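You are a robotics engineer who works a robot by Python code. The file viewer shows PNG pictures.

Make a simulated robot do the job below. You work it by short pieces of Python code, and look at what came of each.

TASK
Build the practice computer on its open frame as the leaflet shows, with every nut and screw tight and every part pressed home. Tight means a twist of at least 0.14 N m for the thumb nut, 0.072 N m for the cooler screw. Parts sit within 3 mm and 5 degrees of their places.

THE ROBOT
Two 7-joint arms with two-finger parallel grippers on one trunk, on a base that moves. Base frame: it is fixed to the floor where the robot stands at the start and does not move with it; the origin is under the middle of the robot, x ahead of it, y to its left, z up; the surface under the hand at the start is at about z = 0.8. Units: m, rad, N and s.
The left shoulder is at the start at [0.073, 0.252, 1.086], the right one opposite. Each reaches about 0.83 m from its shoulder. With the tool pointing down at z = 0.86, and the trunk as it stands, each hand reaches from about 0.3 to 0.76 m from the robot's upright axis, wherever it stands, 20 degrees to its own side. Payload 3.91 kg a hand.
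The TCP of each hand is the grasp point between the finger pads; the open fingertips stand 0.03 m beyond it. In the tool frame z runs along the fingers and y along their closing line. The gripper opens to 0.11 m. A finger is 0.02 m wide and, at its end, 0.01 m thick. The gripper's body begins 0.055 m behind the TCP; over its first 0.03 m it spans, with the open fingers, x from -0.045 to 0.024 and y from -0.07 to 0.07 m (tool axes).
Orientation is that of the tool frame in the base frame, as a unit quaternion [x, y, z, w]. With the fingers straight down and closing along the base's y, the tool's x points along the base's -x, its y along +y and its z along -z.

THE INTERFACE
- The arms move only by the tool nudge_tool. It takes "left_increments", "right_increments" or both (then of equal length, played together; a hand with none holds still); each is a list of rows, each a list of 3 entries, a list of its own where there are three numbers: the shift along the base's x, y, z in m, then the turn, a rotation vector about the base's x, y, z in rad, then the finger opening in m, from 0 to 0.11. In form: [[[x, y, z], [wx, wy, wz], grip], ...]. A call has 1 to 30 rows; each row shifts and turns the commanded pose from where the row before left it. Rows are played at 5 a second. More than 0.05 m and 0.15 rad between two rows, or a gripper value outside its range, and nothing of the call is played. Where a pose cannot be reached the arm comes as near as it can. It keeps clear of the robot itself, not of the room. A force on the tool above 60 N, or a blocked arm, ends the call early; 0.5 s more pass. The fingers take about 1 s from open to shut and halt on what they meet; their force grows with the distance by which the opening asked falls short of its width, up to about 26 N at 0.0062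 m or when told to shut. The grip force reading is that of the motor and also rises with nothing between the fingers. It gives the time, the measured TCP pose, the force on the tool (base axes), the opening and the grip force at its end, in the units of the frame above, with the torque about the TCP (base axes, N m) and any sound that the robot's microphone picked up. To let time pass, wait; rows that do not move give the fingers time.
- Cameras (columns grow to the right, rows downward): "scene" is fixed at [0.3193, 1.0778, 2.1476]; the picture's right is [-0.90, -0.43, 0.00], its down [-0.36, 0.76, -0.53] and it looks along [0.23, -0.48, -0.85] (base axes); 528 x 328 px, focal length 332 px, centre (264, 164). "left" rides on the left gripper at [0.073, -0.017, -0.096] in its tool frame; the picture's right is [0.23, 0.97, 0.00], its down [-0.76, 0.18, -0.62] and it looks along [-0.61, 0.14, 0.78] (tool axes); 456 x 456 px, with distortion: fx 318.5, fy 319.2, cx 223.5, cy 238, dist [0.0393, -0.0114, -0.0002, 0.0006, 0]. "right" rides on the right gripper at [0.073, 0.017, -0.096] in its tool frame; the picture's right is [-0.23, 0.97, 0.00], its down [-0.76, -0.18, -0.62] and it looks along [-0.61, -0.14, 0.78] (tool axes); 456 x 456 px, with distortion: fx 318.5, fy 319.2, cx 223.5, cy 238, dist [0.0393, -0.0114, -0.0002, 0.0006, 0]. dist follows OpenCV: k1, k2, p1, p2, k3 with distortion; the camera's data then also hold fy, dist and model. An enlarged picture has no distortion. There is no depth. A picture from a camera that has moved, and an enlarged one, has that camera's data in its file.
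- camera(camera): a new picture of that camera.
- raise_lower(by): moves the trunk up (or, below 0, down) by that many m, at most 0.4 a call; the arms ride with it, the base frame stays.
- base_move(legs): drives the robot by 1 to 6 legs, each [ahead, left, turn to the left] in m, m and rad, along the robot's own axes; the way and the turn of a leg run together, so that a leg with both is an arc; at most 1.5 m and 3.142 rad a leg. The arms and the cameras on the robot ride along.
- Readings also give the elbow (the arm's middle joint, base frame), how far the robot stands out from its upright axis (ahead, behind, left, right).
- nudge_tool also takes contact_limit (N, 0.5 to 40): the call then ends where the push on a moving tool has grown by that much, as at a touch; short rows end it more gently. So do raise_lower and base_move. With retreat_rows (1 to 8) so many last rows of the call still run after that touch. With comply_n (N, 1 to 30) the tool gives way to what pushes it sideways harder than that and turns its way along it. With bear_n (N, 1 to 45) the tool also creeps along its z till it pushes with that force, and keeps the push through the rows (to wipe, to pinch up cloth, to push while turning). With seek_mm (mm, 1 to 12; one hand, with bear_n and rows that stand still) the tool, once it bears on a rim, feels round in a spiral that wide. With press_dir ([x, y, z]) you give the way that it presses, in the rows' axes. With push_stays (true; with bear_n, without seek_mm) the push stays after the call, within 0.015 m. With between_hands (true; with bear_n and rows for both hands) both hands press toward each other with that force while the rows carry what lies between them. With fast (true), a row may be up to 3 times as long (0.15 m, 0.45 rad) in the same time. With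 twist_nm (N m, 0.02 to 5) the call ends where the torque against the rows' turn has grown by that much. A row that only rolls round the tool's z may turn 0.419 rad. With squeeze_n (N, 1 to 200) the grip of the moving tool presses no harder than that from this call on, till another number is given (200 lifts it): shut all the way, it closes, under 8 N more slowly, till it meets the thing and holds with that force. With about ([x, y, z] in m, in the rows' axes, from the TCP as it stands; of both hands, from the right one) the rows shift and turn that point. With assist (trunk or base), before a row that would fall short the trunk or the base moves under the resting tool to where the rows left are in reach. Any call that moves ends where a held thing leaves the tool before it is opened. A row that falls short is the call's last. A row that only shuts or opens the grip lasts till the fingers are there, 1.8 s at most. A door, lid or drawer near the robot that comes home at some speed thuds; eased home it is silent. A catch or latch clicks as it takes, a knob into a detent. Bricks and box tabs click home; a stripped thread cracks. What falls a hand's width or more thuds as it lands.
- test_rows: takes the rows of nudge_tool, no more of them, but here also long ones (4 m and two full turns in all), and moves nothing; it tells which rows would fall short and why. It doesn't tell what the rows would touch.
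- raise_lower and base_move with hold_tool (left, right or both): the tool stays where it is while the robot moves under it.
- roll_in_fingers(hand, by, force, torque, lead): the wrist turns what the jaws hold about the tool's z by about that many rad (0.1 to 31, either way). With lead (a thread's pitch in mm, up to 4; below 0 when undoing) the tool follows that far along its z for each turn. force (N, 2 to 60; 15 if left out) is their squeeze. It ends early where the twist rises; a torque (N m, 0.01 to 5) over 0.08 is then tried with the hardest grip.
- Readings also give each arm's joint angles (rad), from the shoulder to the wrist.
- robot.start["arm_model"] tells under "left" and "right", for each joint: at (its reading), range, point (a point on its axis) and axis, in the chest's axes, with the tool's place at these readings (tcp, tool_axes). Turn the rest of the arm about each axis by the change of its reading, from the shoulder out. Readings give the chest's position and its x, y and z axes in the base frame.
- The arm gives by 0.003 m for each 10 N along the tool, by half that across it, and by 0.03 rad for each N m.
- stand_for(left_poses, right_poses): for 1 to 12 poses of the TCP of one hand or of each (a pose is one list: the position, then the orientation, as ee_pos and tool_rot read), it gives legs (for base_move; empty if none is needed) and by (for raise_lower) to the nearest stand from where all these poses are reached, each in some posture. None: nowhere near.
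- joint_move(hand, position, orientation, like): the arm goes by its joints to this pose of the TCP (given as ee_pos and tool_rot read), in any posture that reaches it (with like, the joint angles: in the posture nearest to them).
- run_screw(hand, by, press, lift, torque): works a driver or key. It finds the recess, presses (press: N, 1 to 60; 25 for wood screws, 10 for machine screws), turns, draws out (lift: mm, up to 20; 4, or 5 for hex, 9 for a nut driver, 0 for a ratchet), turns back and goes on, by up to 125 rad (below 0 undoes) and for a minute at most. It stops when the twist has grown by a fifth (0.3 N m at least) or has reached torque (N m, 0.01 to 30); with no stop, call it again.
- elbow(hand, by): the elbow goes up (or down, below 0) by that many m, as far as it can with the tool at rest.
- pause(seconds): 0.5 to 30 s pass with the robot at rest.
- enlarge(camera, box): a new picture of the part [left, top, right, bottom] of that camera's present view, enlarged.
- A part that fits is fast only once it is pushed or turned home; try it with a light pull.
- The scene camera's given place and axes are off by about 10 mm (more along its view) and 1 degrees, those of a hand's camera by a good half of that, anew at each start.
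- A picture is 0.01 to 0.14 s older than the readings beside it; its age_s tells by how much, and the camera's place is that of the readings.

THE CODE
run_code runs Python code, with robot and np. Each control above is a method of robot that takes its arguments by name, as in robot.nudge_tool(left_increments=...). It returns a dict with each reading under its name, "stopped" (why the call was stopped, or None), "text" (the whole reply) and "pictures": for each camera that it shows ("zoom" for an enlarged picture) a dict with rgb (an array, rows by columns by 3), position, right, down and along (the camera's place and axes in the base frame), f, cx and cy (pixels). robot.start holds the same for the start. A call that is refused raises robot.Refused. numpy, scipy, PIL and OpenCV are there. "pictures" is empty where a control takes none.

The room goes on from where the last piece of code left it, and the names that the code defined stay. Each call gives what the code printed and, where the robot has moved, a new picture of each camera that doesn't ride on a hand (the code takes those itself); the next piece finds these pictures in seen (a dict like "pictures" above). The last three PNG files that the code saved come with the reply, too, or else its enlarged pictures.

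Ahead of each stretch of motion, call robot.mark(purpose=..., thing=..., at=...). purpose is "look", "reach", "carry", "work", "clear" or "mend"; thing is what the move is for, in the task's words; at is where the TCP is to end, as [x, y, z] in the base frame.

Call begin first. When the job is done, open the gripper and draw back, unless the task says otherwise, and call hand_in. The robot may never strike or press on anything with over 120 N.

Request:
begin()

```text
The code runs in /workdir/runs/start0.
t: 0.0
left_ee_pos: [0.4842, 0.2685, 1.0566]
left_tool_rot: [0.0, 1.0, 0.001, 0.0]
left_wrist_force: [0.6, -0.7, 0.7]
left_moment: [0.01, 0.01, 0.0]
left_width: 0.1097
left_finger_force: 0.2
left_joint angles: [2.164, 0.855, -1.148, 1.817, 1.733, -2.011, 1.009]
left_elbow: [0.3131, 0.4848, 1.1142]
right_ee_pos: [0.423, -0.088, 1.135]
right_tool_rot: [0.001, 1.0, 0.001, 0.0]
right_wrist_force: [1.0, 0.2, -0.1]
right_moment: [0.01, 0.01, -0.01]
right_width: 0.1099
right_finger_force: 0.0
right_joint angles: [2.388, 0.403, -1.162, 1.756, -1.189, 2.011, -1.646]
right_elbow: [0.374, -0.3561, 1.1827]
trunk travel left (down, up): [-0.35, 0.164]
robot x, y, heading: [0.0014, 0.0047, -0.001]
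stands out: [0.535, 0.306, 0.562, 0.428]
chest position: [0.0561, -0.0004, 1.0966]
chest axes: [[0.8595, 0.0, -0.5112], [0.0, 1.0, 0.0], [0.5112, 0.0, 0.8595]]
at 0 s; pictures: scene
```

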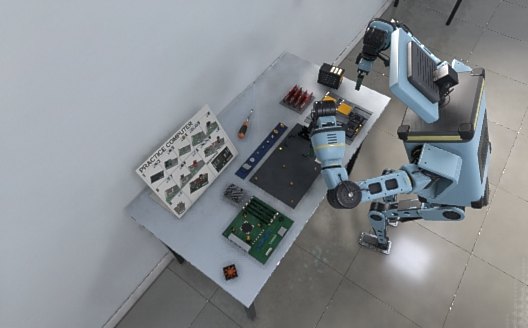

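```python
from PIL import Image
import cv2, os, json
def save(p,name,scale=1):
    im=Image.fromarray(np.asarray(p['rgb']).astype(np.uint8))
    if scale!=1: im=im.resize((int(im.width*scale),int(im.height*scale)),Image.LANCZOS)
    im.save(name)
print(robot.start.keys())
r=robot.enlarge(camera='scene',box=[130,95,250,225]); z=r['pictures']['zoom']; print(z['rgb'].shape,{k:v for k,v in z.items() if k!='rgb'})
save(z,'leaf.png',2)
l=robot.camera(camera='left')['pictures']['left']; save(l,'l.png',2)
rr=robot.camera(camera='right')['pictures']['right']; save(rr,'r.png',2)
print({k:v for k,v in l.items() if k!='rgb'})
print(os.getcwd())
```

```text
dict_keys(['stopped', 'text', 't', 'left_ee_pos', 'left_tool_rot', 'left_wrist_force', 'left_moment', 'left_width', 'left_finger_force', 'left_joint angles', 'left_elbow', 'right_ee_pos', 'right_tool_rot', 'right_wrist_force', 'right_moment', 'right_width', 'right_finger_force', 'right_joint angles', 'right_elbow', 'trunk travel left (down, up)', 'robot x, y, heading', 'stands out', 'chest position', 'chest axes', 'pictures', 'arm_model'])
(328, 528, 3) {'position': array([0.3193, 1.0778, 2.1476]), 'right': array([-0.9045, -0.4264,  0.    ]), 'down': array([-0.3604,  0.7646, -0.5344]), 'along': array([ 0.2278, -0.4834, -0.8453]), 'f': 837.0, 'cx': 450.7, 'cy': 174.1, 'age_s': 0.057}
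{'position': array([0.4097, 0.2516, 1.1513]), 'right': array([-0.2281,  0.9736, -0.0015]), 'down': array([0.7613, 0.1793, 0.6231]), 'along': array([ 0.607 ,  0.141 , -0.7821]), 'f': 318.5, 'cx': 223.5, 'cy': 238.0, 'fy': 319.2, 'dist': array([ 0.0393, -0.0114, -0.0002,  0.0006,  0.    ]), 'model': 'radial', 'age_s': 0.044}
/workdir/runs/start0
at 0 s; pictures: leaf.png, l.png, r.png
```

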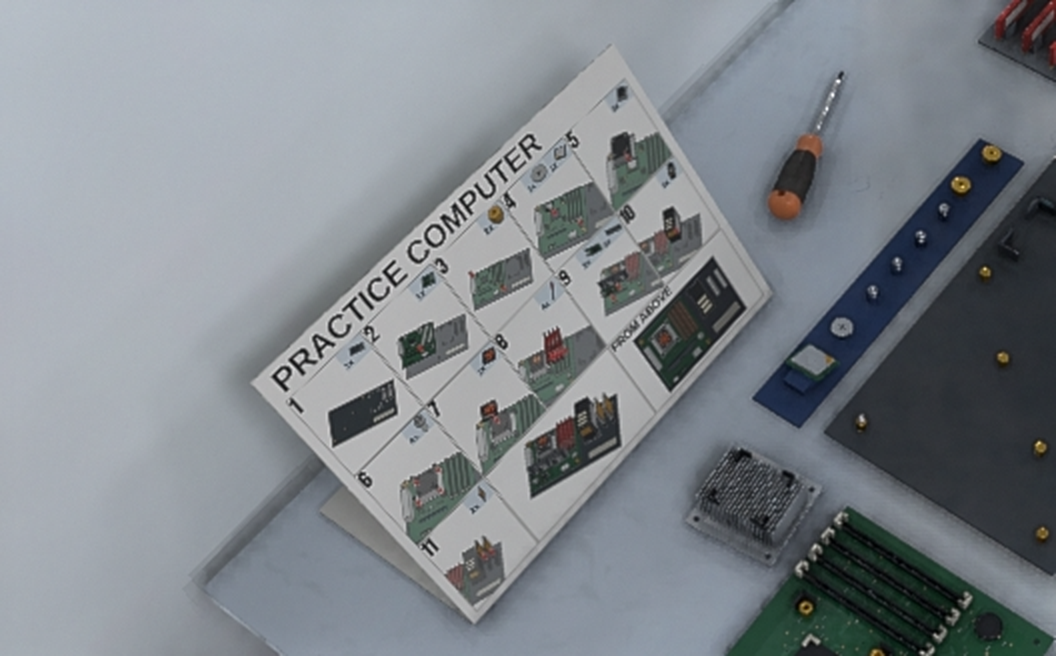

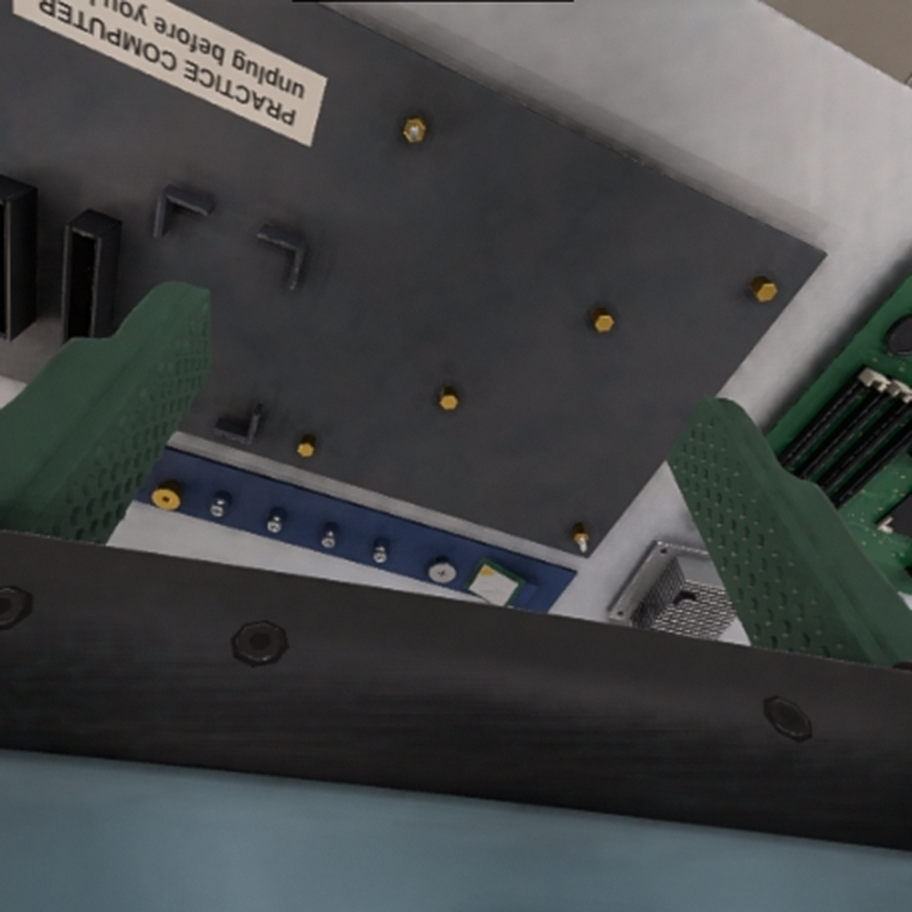

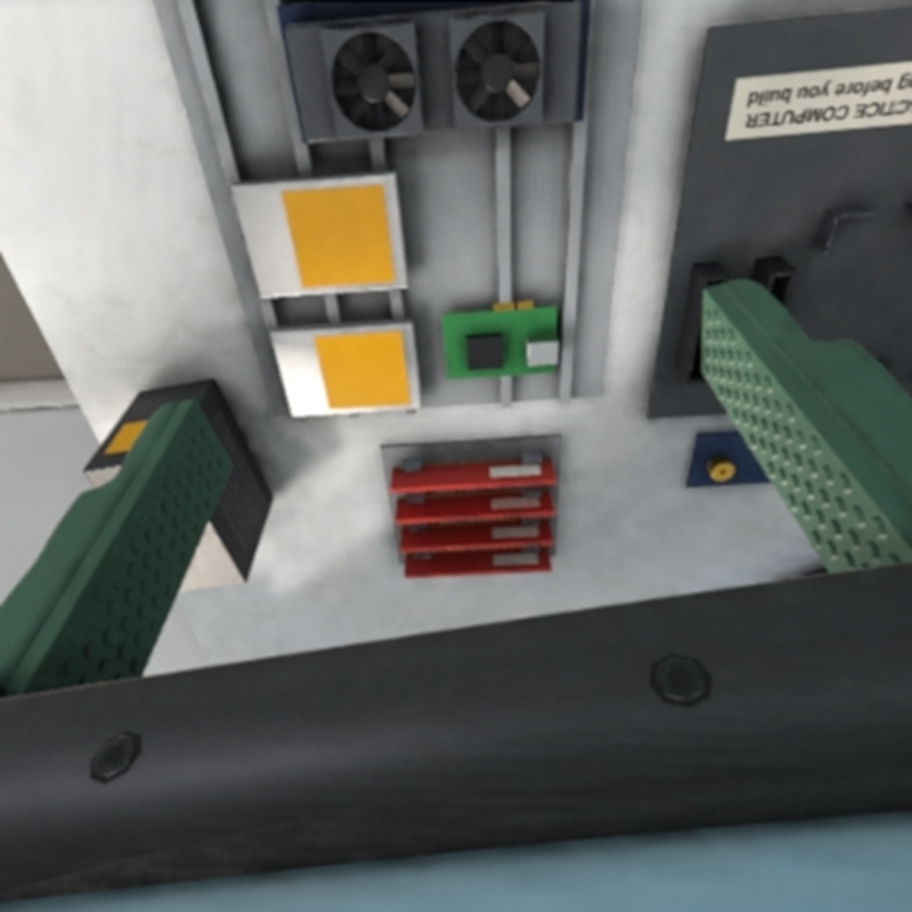

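```python
def mosaic(x0,y0,x1,y1,cam='scene',S=6):
    W,H=(528,328) if cam=='scene' else (456,456)
    bw,bh=W/S,H/S
    out=np.zeros((int((y1-y0)*S),int((x1-x0)*S),3),np.uint8)
    ys=np.arange(y0,y1,int(bh)-4); xs=np.arange(x0,x1,int(bw)-4)
    for y in ys:
        for x in xs:
            xx=min(x,W-bw); yy=min(y,H-bh)
            z=robot.enlarge(camera=cam,box=[float(xx),float(yy),float(xx+bw),float(yy+bh)])['pictures']['zoom']
            f=z['f']; f0=332.
            s=f/f0
            # map out px -> zoom px
            # scene px u = 264+ (uz-cx)/s
            M=np.array([[s/S,0,z['cx']+(x0-264)*s],[0,s/S,z['cy']+(y0-164)*s]])
            w=cv2.warpAffine(np.asarray(z['rgb']).astype(np.uint8),M,(out.shape[1],out.shape[0]),flags=cv2.INTER_CUBIC|cv2.WARP_INVERSE_MAP)
            m=cv2.warpAffine(np.ones(z['rgb'].shape[:2],np.uint8),M,(out.shape[1],out.shape[0]),flags=cv2.INTER_NEAREST|cv2.WARP_INVERSE_MAP)
            m=cv2.erode(m,np.ones((5,5),np.uint8))
            out[m>0]=w[m>0]
    print('f',f)
    return out
M0=mosaic(120,40,400,320)
Image.fromarray(M0).save('mos.png')
print(M0.shape)
```

```text
f 1989.1
(1680, 1680, 3)
at 0 s; pictures: mos.png
```

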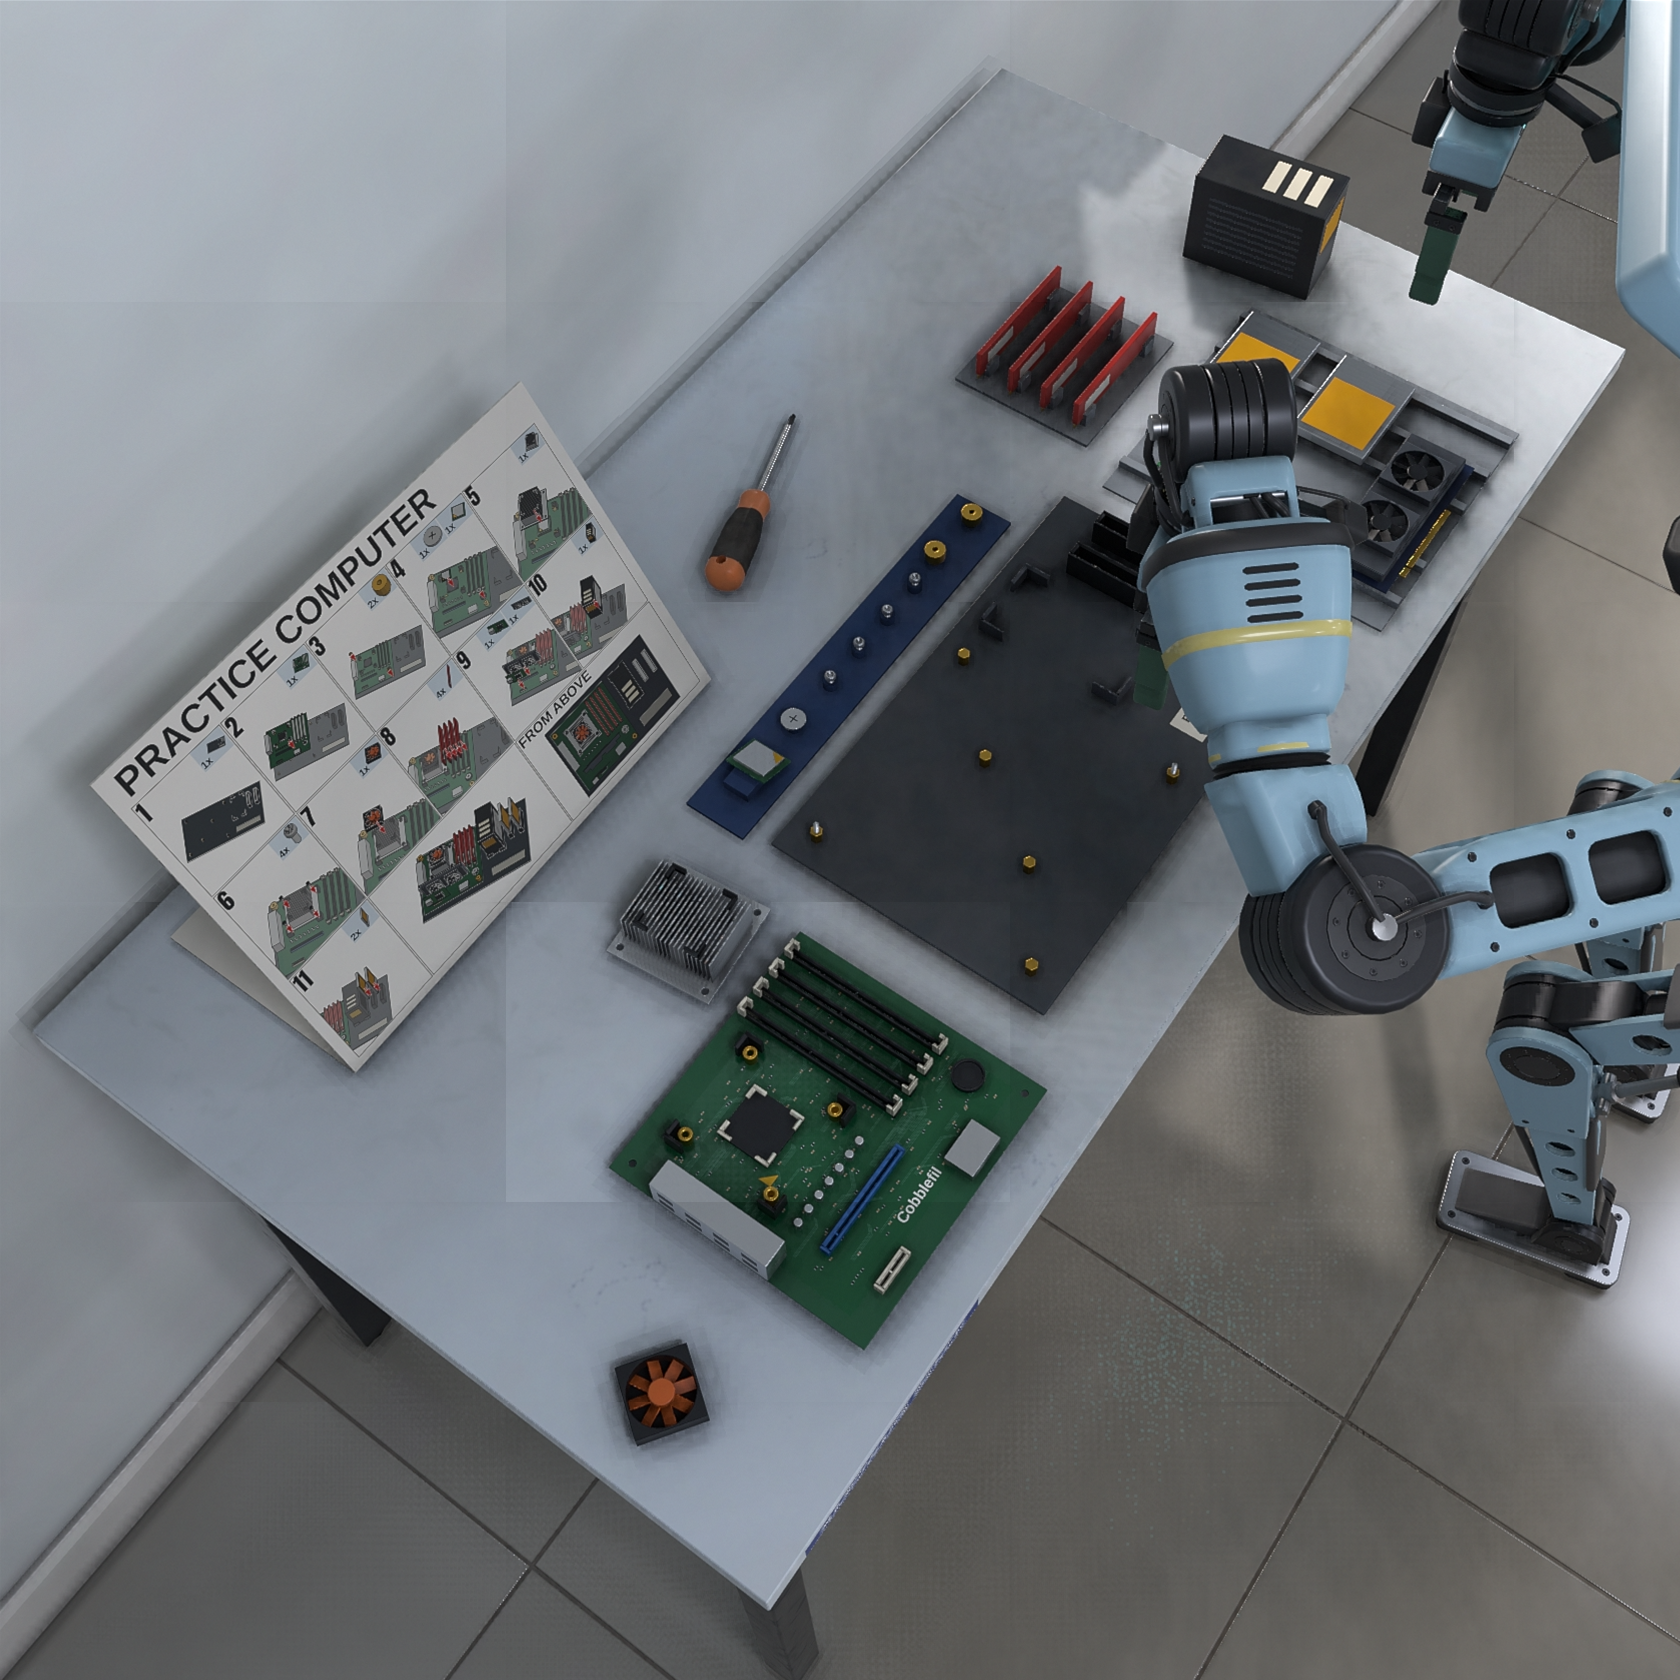

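```python
src=np.float32([[91,785],[521,381],[711,680],[356,1072]])
W,H=2000,1400
Hm=cv2.getPerspectiveTransform(src,np.float32([[0,0],[W,0],[W,H],[0,H]]))
L=cv2.warpPerspective(M0,Hm,(W,H),flags=cv2.INTER_CUBIC)
Image.fromarray(L).save('leaf.png')
sc=robot.start['pictures']['scene']
SC={k:v for k,v in sc.items() if k!='rgb'}
print(SC)
def proj(c,P):
    P=np.asarray(P,float); d=P-np.asarray(c['position'])
    x=d@np.asarray(c['right']);y=d@np.asarray(c['down']);z=d@np.asarray(c['along'])
    a=x/z;b=y/z
    if 'dist' in c and c['dist'] is not None:
        k1,k2,p1,p2,k3=c['dist']; r2=a*a+b*b; g=1+k1*r2+k2*r2*r2+k3*r2**3
        a,b=a*g+2*p1*a*b+p2*(r2+2*a*a), b*g+p1*(r2+2*b*b)+2*p2*a*b
    return np.stack([c['cx']+c['f']*a,c['cy']+c.get('fy',c['f'])*b],-1)
def ray(c,uv):
    u,v=uv
    a=(u-c['cx'])/c['f'];b=(v-c['cy'])/c.get('fy',c['f'])
    if 'dist' in c and c['dist'] is not None:
        p=cv2.undistortPoints(np.array([[[a,b]]],float),np.eye(3),np.asarray(c['dist'],float))[0,0]; a,b=p
    d=a*np.asarray(c['right'])+b*np.asarray(c['down'])+np.asarray(c['along'])
    return np.asarray(c['position'],float),d/np.linalg.norm(d)
def onz(c,uv,z):
    o,d=ray(c,uv); return o+d*(z-o[2])/d[2]
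MC=dict(SC); MC['f']=332*6; MC['cx']=(264-120)*6; MC['cy']=(164-40)*6; MC['rgb']=M0
def top(c,x0,x1,y0,y1,z,ppm=2000,grid=0.05):
    # picture: up=+x, right=-y
    W=int((y1-y0)*ppm);H=int((x1-x0)*ppm)
    ys=y1-(np.arange(W))/ppm; xs=x1-(np.arange(H))/ppm
    P=np.stack([np.repeat(xs[:,None],W,1),np.repeat(ys[None],H,0),np.full((H,W),z)],-1)
    uv=proj(c,P).astype(np.float32)
    im=cv2.remap(np.asarray(c['rgb']).astype(np.uint8),uv[...,0],uv[...,1],cv2.INTER_CUBIC)
    if grid:
        for x in np.arange(np.ceil(x0/grid)*grid,x1,grid):
            r=int(round((x1-x)*ppm)); im[r:r+1,::4]=(255,255,0); cv2.putText(im,'%.3f'%x,(2,r-3),0,0.45,(255,255,0),1)
        for y in np.arange(np.ceil(y0/grid)*grid,y1,grid):
            r=int(round((y1-y)*ppm)); im[::4,r:r+1]=(255,255,0); cv2.putText(im,'%.3f'%y,(r+2,12),0,0.45,(255,255,0),1)
    return im
Image.fromarray(top(MC,0.2,1.0,-0.5,1.0,0.8,1300)).save('top.png')
```

```text
{'position': array([0.3193, 1.0778, 2.1476]), 'right': array([-0.9045, -0.4264,  0.    ]), 'down': array([-0.3604,  0.7646, -0.5344]), 'along': array([ 0.2278, -0.4834, -0.8453]), 'f': 331.7, 'cx': 264.0, 'cy': 164.0, 'age_s': 0.057}
at 0 s; pictures: leaf.png, top.png
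```

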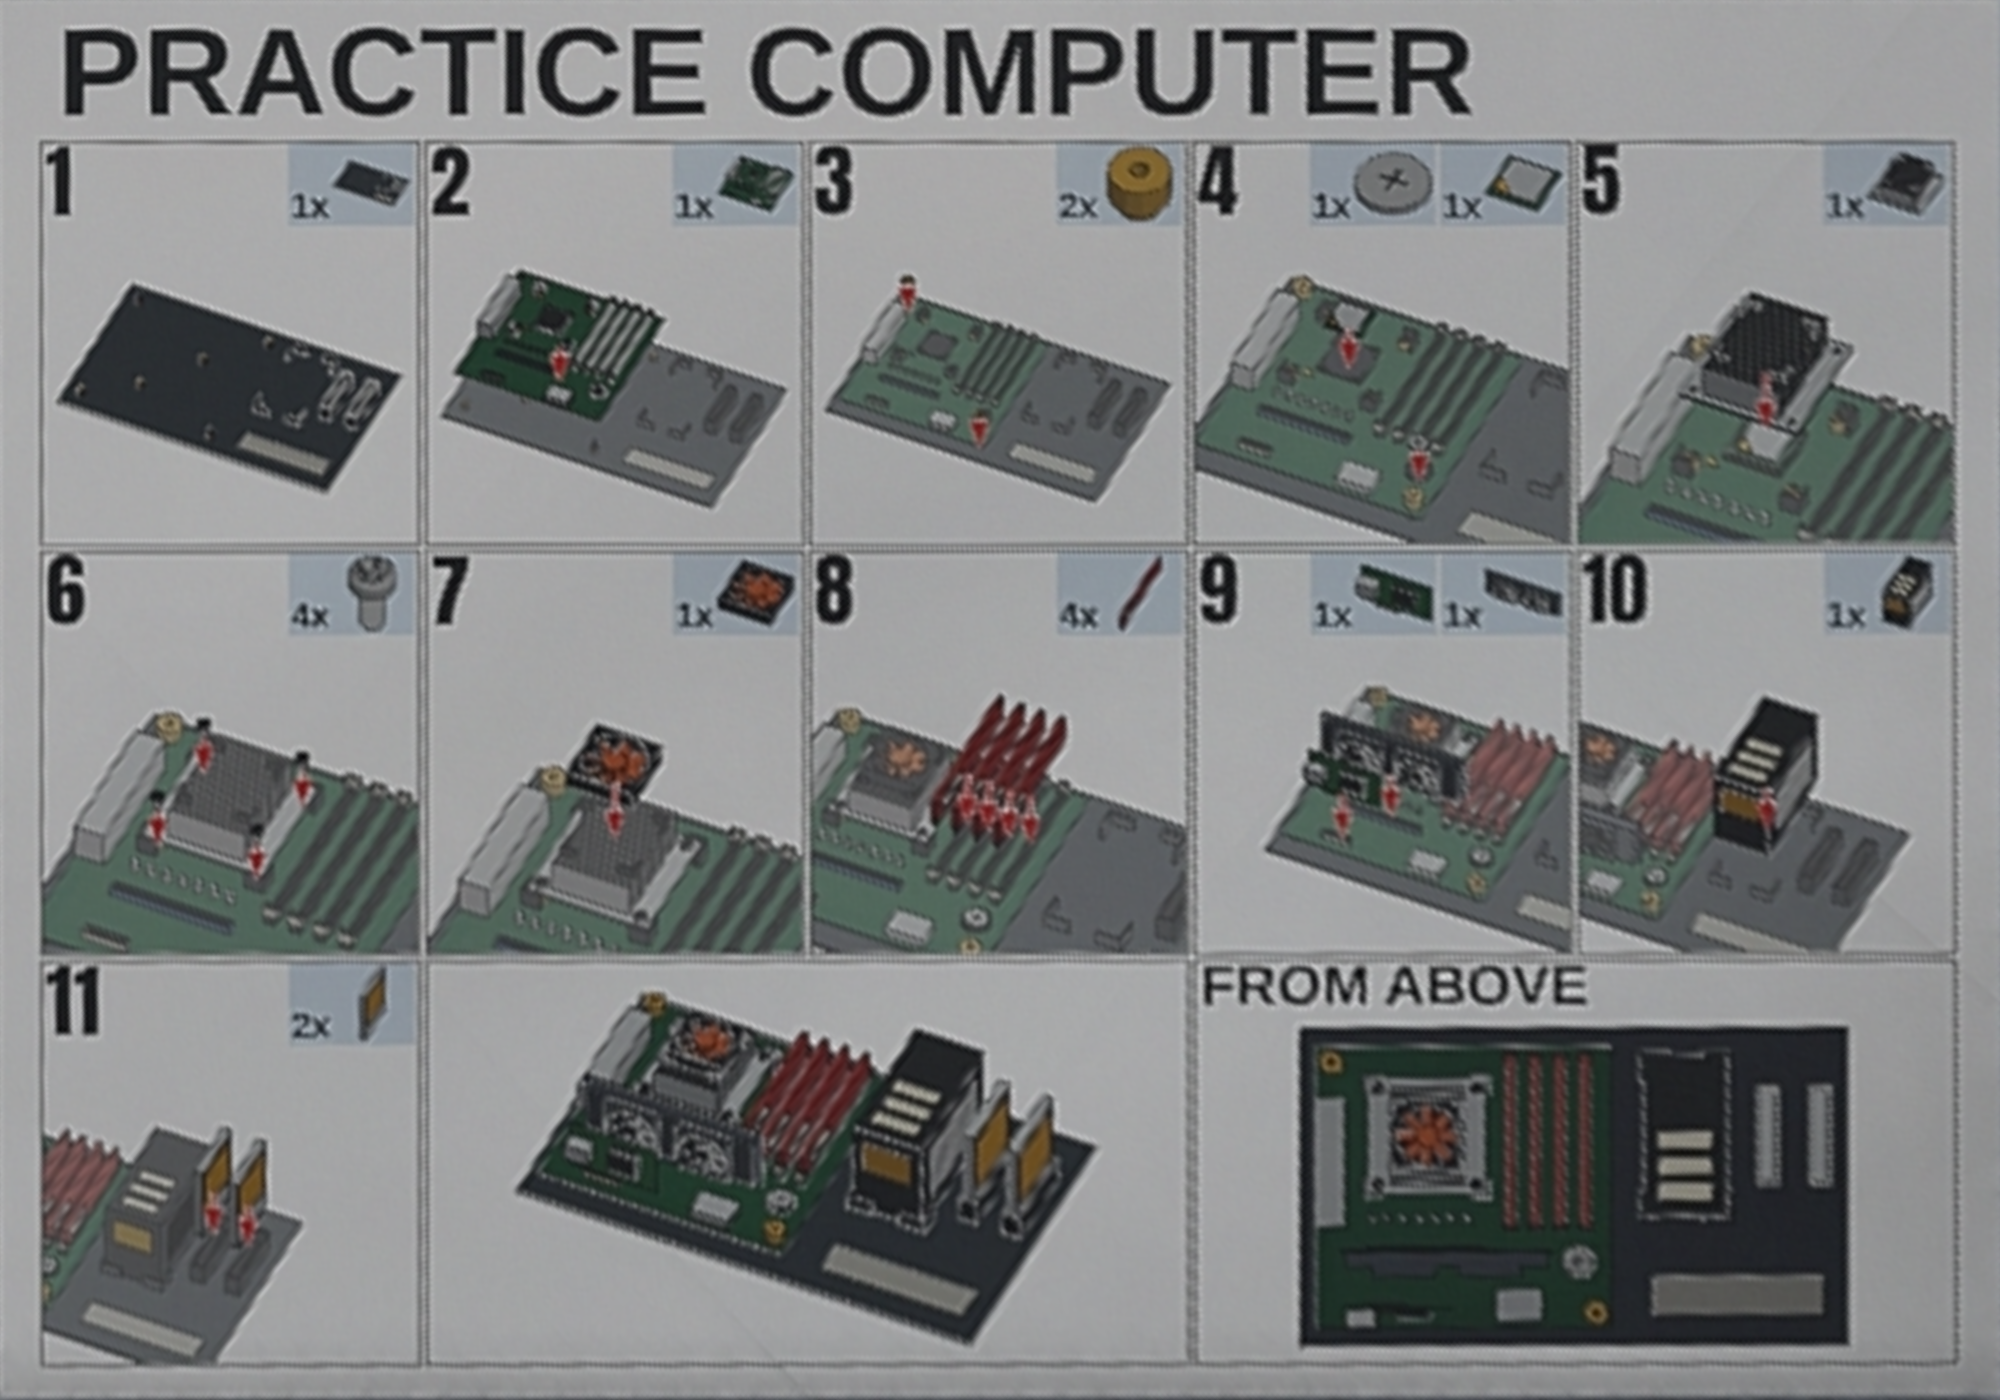

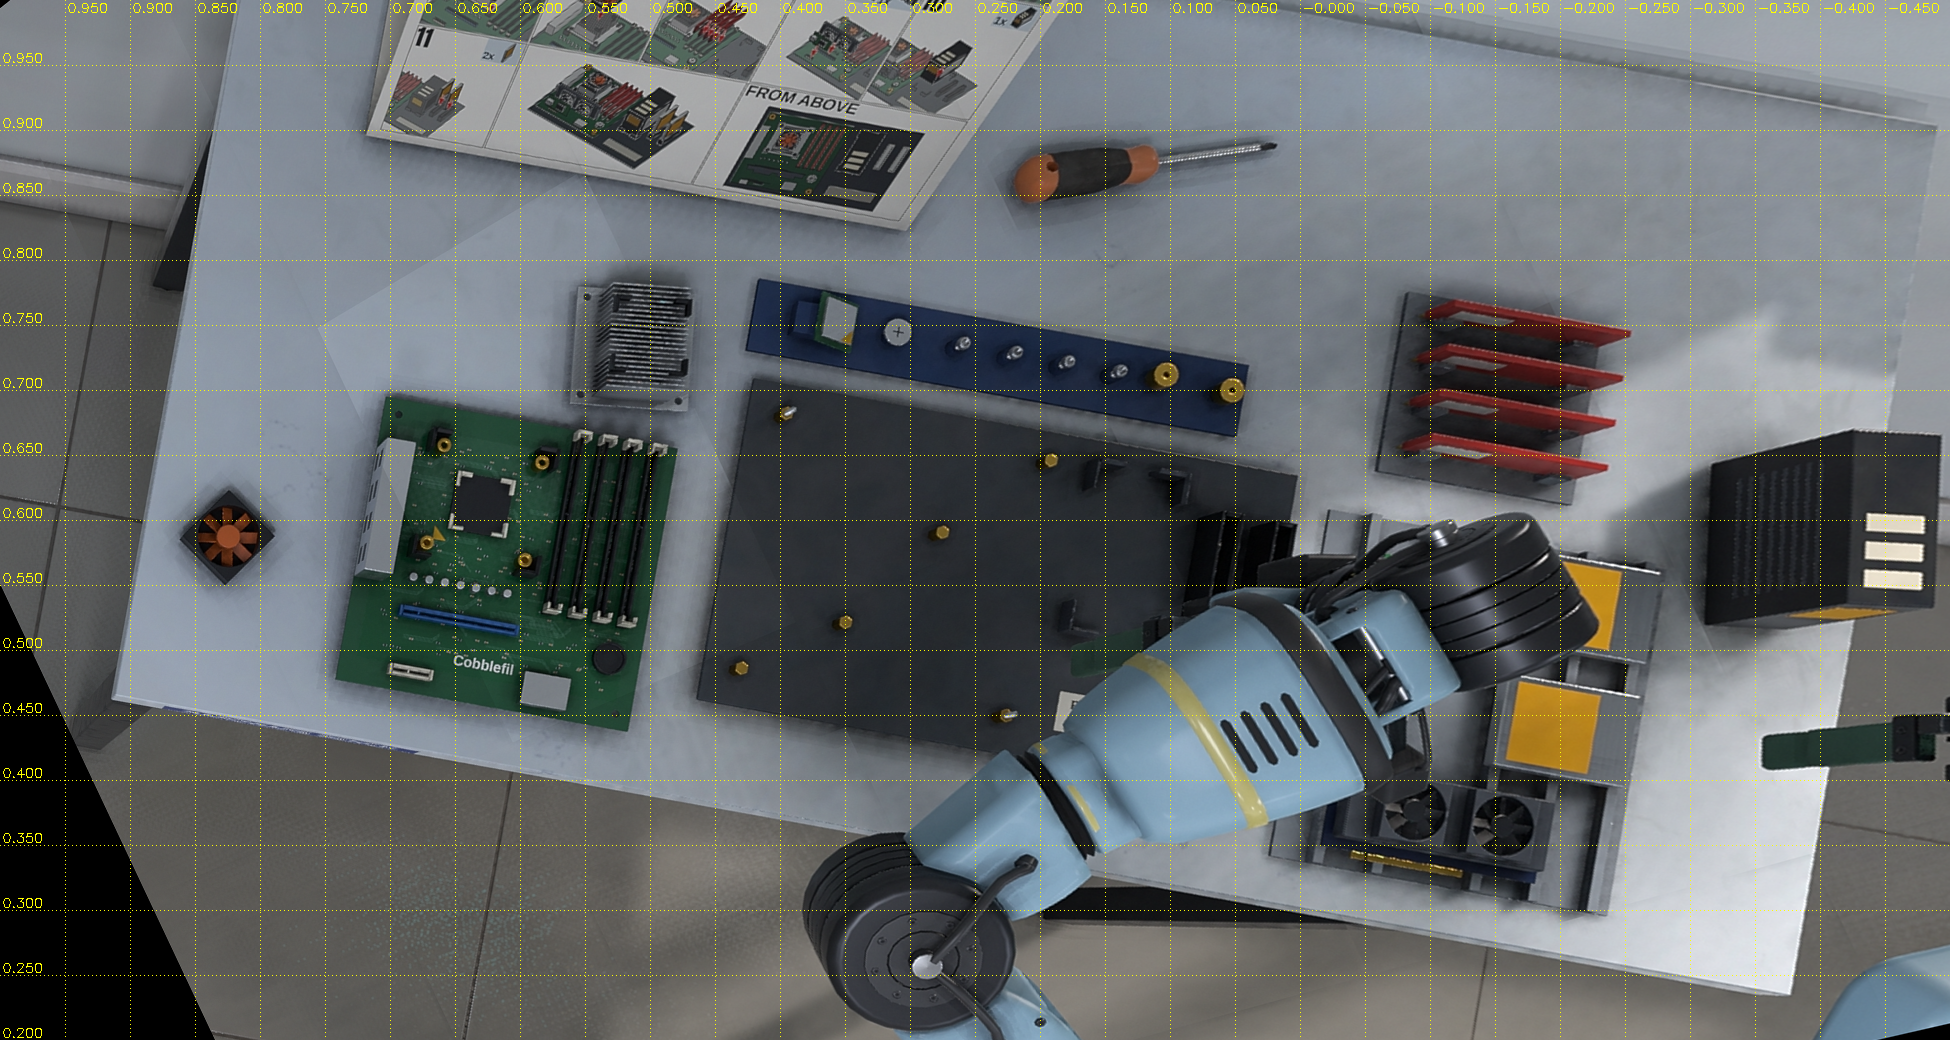

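```python
def mos(cam,box=None,S=6):
    """mosaic as a distortion-free pinhole picture; box in the plain picture px"""
    W,H=(528,328) if cam=='scene' else (456,456)
    x0,y0,x1,y1=box or (0,0,W,H)
    bw,bh=W/S,H/S
    tiles=[]
    nx=max(1,int(np.ceil((x1-x0-bw)/(bw-6)))+1); ny=max(1,int(np.ceil((y1-y0-bh)/(bh-6)))+1)
    xs=np.linspace(x0,max(x0,x1-bw),nx); ys=np.linspace(y0,max(y0,y1-bh),ny)
    for y in ys:
        for x in xs:
            xx=min(x,W-bw); yy=min(y,H-bh)
            tiles.append(robot.enlarge(camera=cam,box=[float(xx),float(yy),float(xx+bw),float(yy+bh)])['pictures']['zoom'])
    f0,cx0,cy0=(331.7,264,164) if cam=='scene' else (318.5,223.5,238)
    c={k:np.array(tiles[0][k]) for k in('position','right','down','along')}
    c['f']=f0*S;c['cx']=(cx0-x0)*S;c['cy']=(cy0-y0)*S;c['cam']=cam
    w,h=int((x1-x0)*S),int((y1-y0)*S)
    acc=np.zeros((h,w,3),np.float32);wt=np.zeros((h,w),np.float32)
    for z in tiles:
        s=z['f']/c['f']
        M=np.array([[s,0,z['cx']-c['cx']*s],[0,s,z['cy']-c['cy']*s]])
        im=np.asarray(z['rgb']).astype(np.float32)
        hh,ww=im.shape[:2]
        a=np.minimum(np.arange(hh),np.arange(hh)[::-1])[:,None]; b=np.minimum(np.arange(ww),np.arange(ww)[::-1])[None]
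        m=np.clip((np.minimum(a,b)-1)/20,0,1).astype(np.float32)
        fl=cv2.INTER_LINEAR|cv2.WARP_INVERSE_MAP
        m=cv2.warpAffine(m,M,(w,h),flags=fl)
        acc+=cv2.warpAffine(im,M,(w,h),flags=cv2.INTER_CUBIC|cv2.WARP_INVERSE_MAP)*m[...,None];wt+=m
    c['rgb']=np.clip(acc/np.maximum(wt,1e-6)[...,None],0,255).astype(np.uint8)
    c['tiles']=[{k:v for k,v in t.items() if k!='rgb'} for t in tiles]
    return c
L0=mos('left',(0,0,456,330)); R0=mos('right',(0,0,456,330))
print(L0['tiles'][0],L0['tiles'][1],L0['tiles'][-1])
save(L0,'l.png');save(R0,'r.png')
```

```text
{'position': array([0.4097, 0.2516, 1.1513]), 'right': array([-0.2281,  0.9736, -0.0015]), 'down': array([0.7613, 0.1793, 0.6231]), 'along': array([ 0.607 ,  0.141 , -0.7821]), 'f': 1950.1, 'cx': 1339.8, 'cy': 1422.9, 'age_s': 0.044} {'position': array([0.4097, 0.2516, 1.1513]), 'right': array([-0.2281,  0.9736, -0.0015]), 'down': array([0.7613, 0.1793, 0.6231]), 'along': array([ 0.607 ,  0.141 , -0.7821]), 'f': 1935.2, 'cx': 958.2, 'cy': 1415.3, 'age_s': 0.044} {'position': array([0.4097, 0.2516, 1.1513]), 'right': array([-0.2281,  0.9736, -0.0015]), 'down': array([0.7613, 0.1793, 0.6231]), 'along': array([ 0.607 ,  0.141 , -0.7821]), 'f': 1937.4, 'cx': -936.6, 'cy': -95.9, 'age_s': 0.044}
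at 0 s; pictures: none, as the robot has not moved
```

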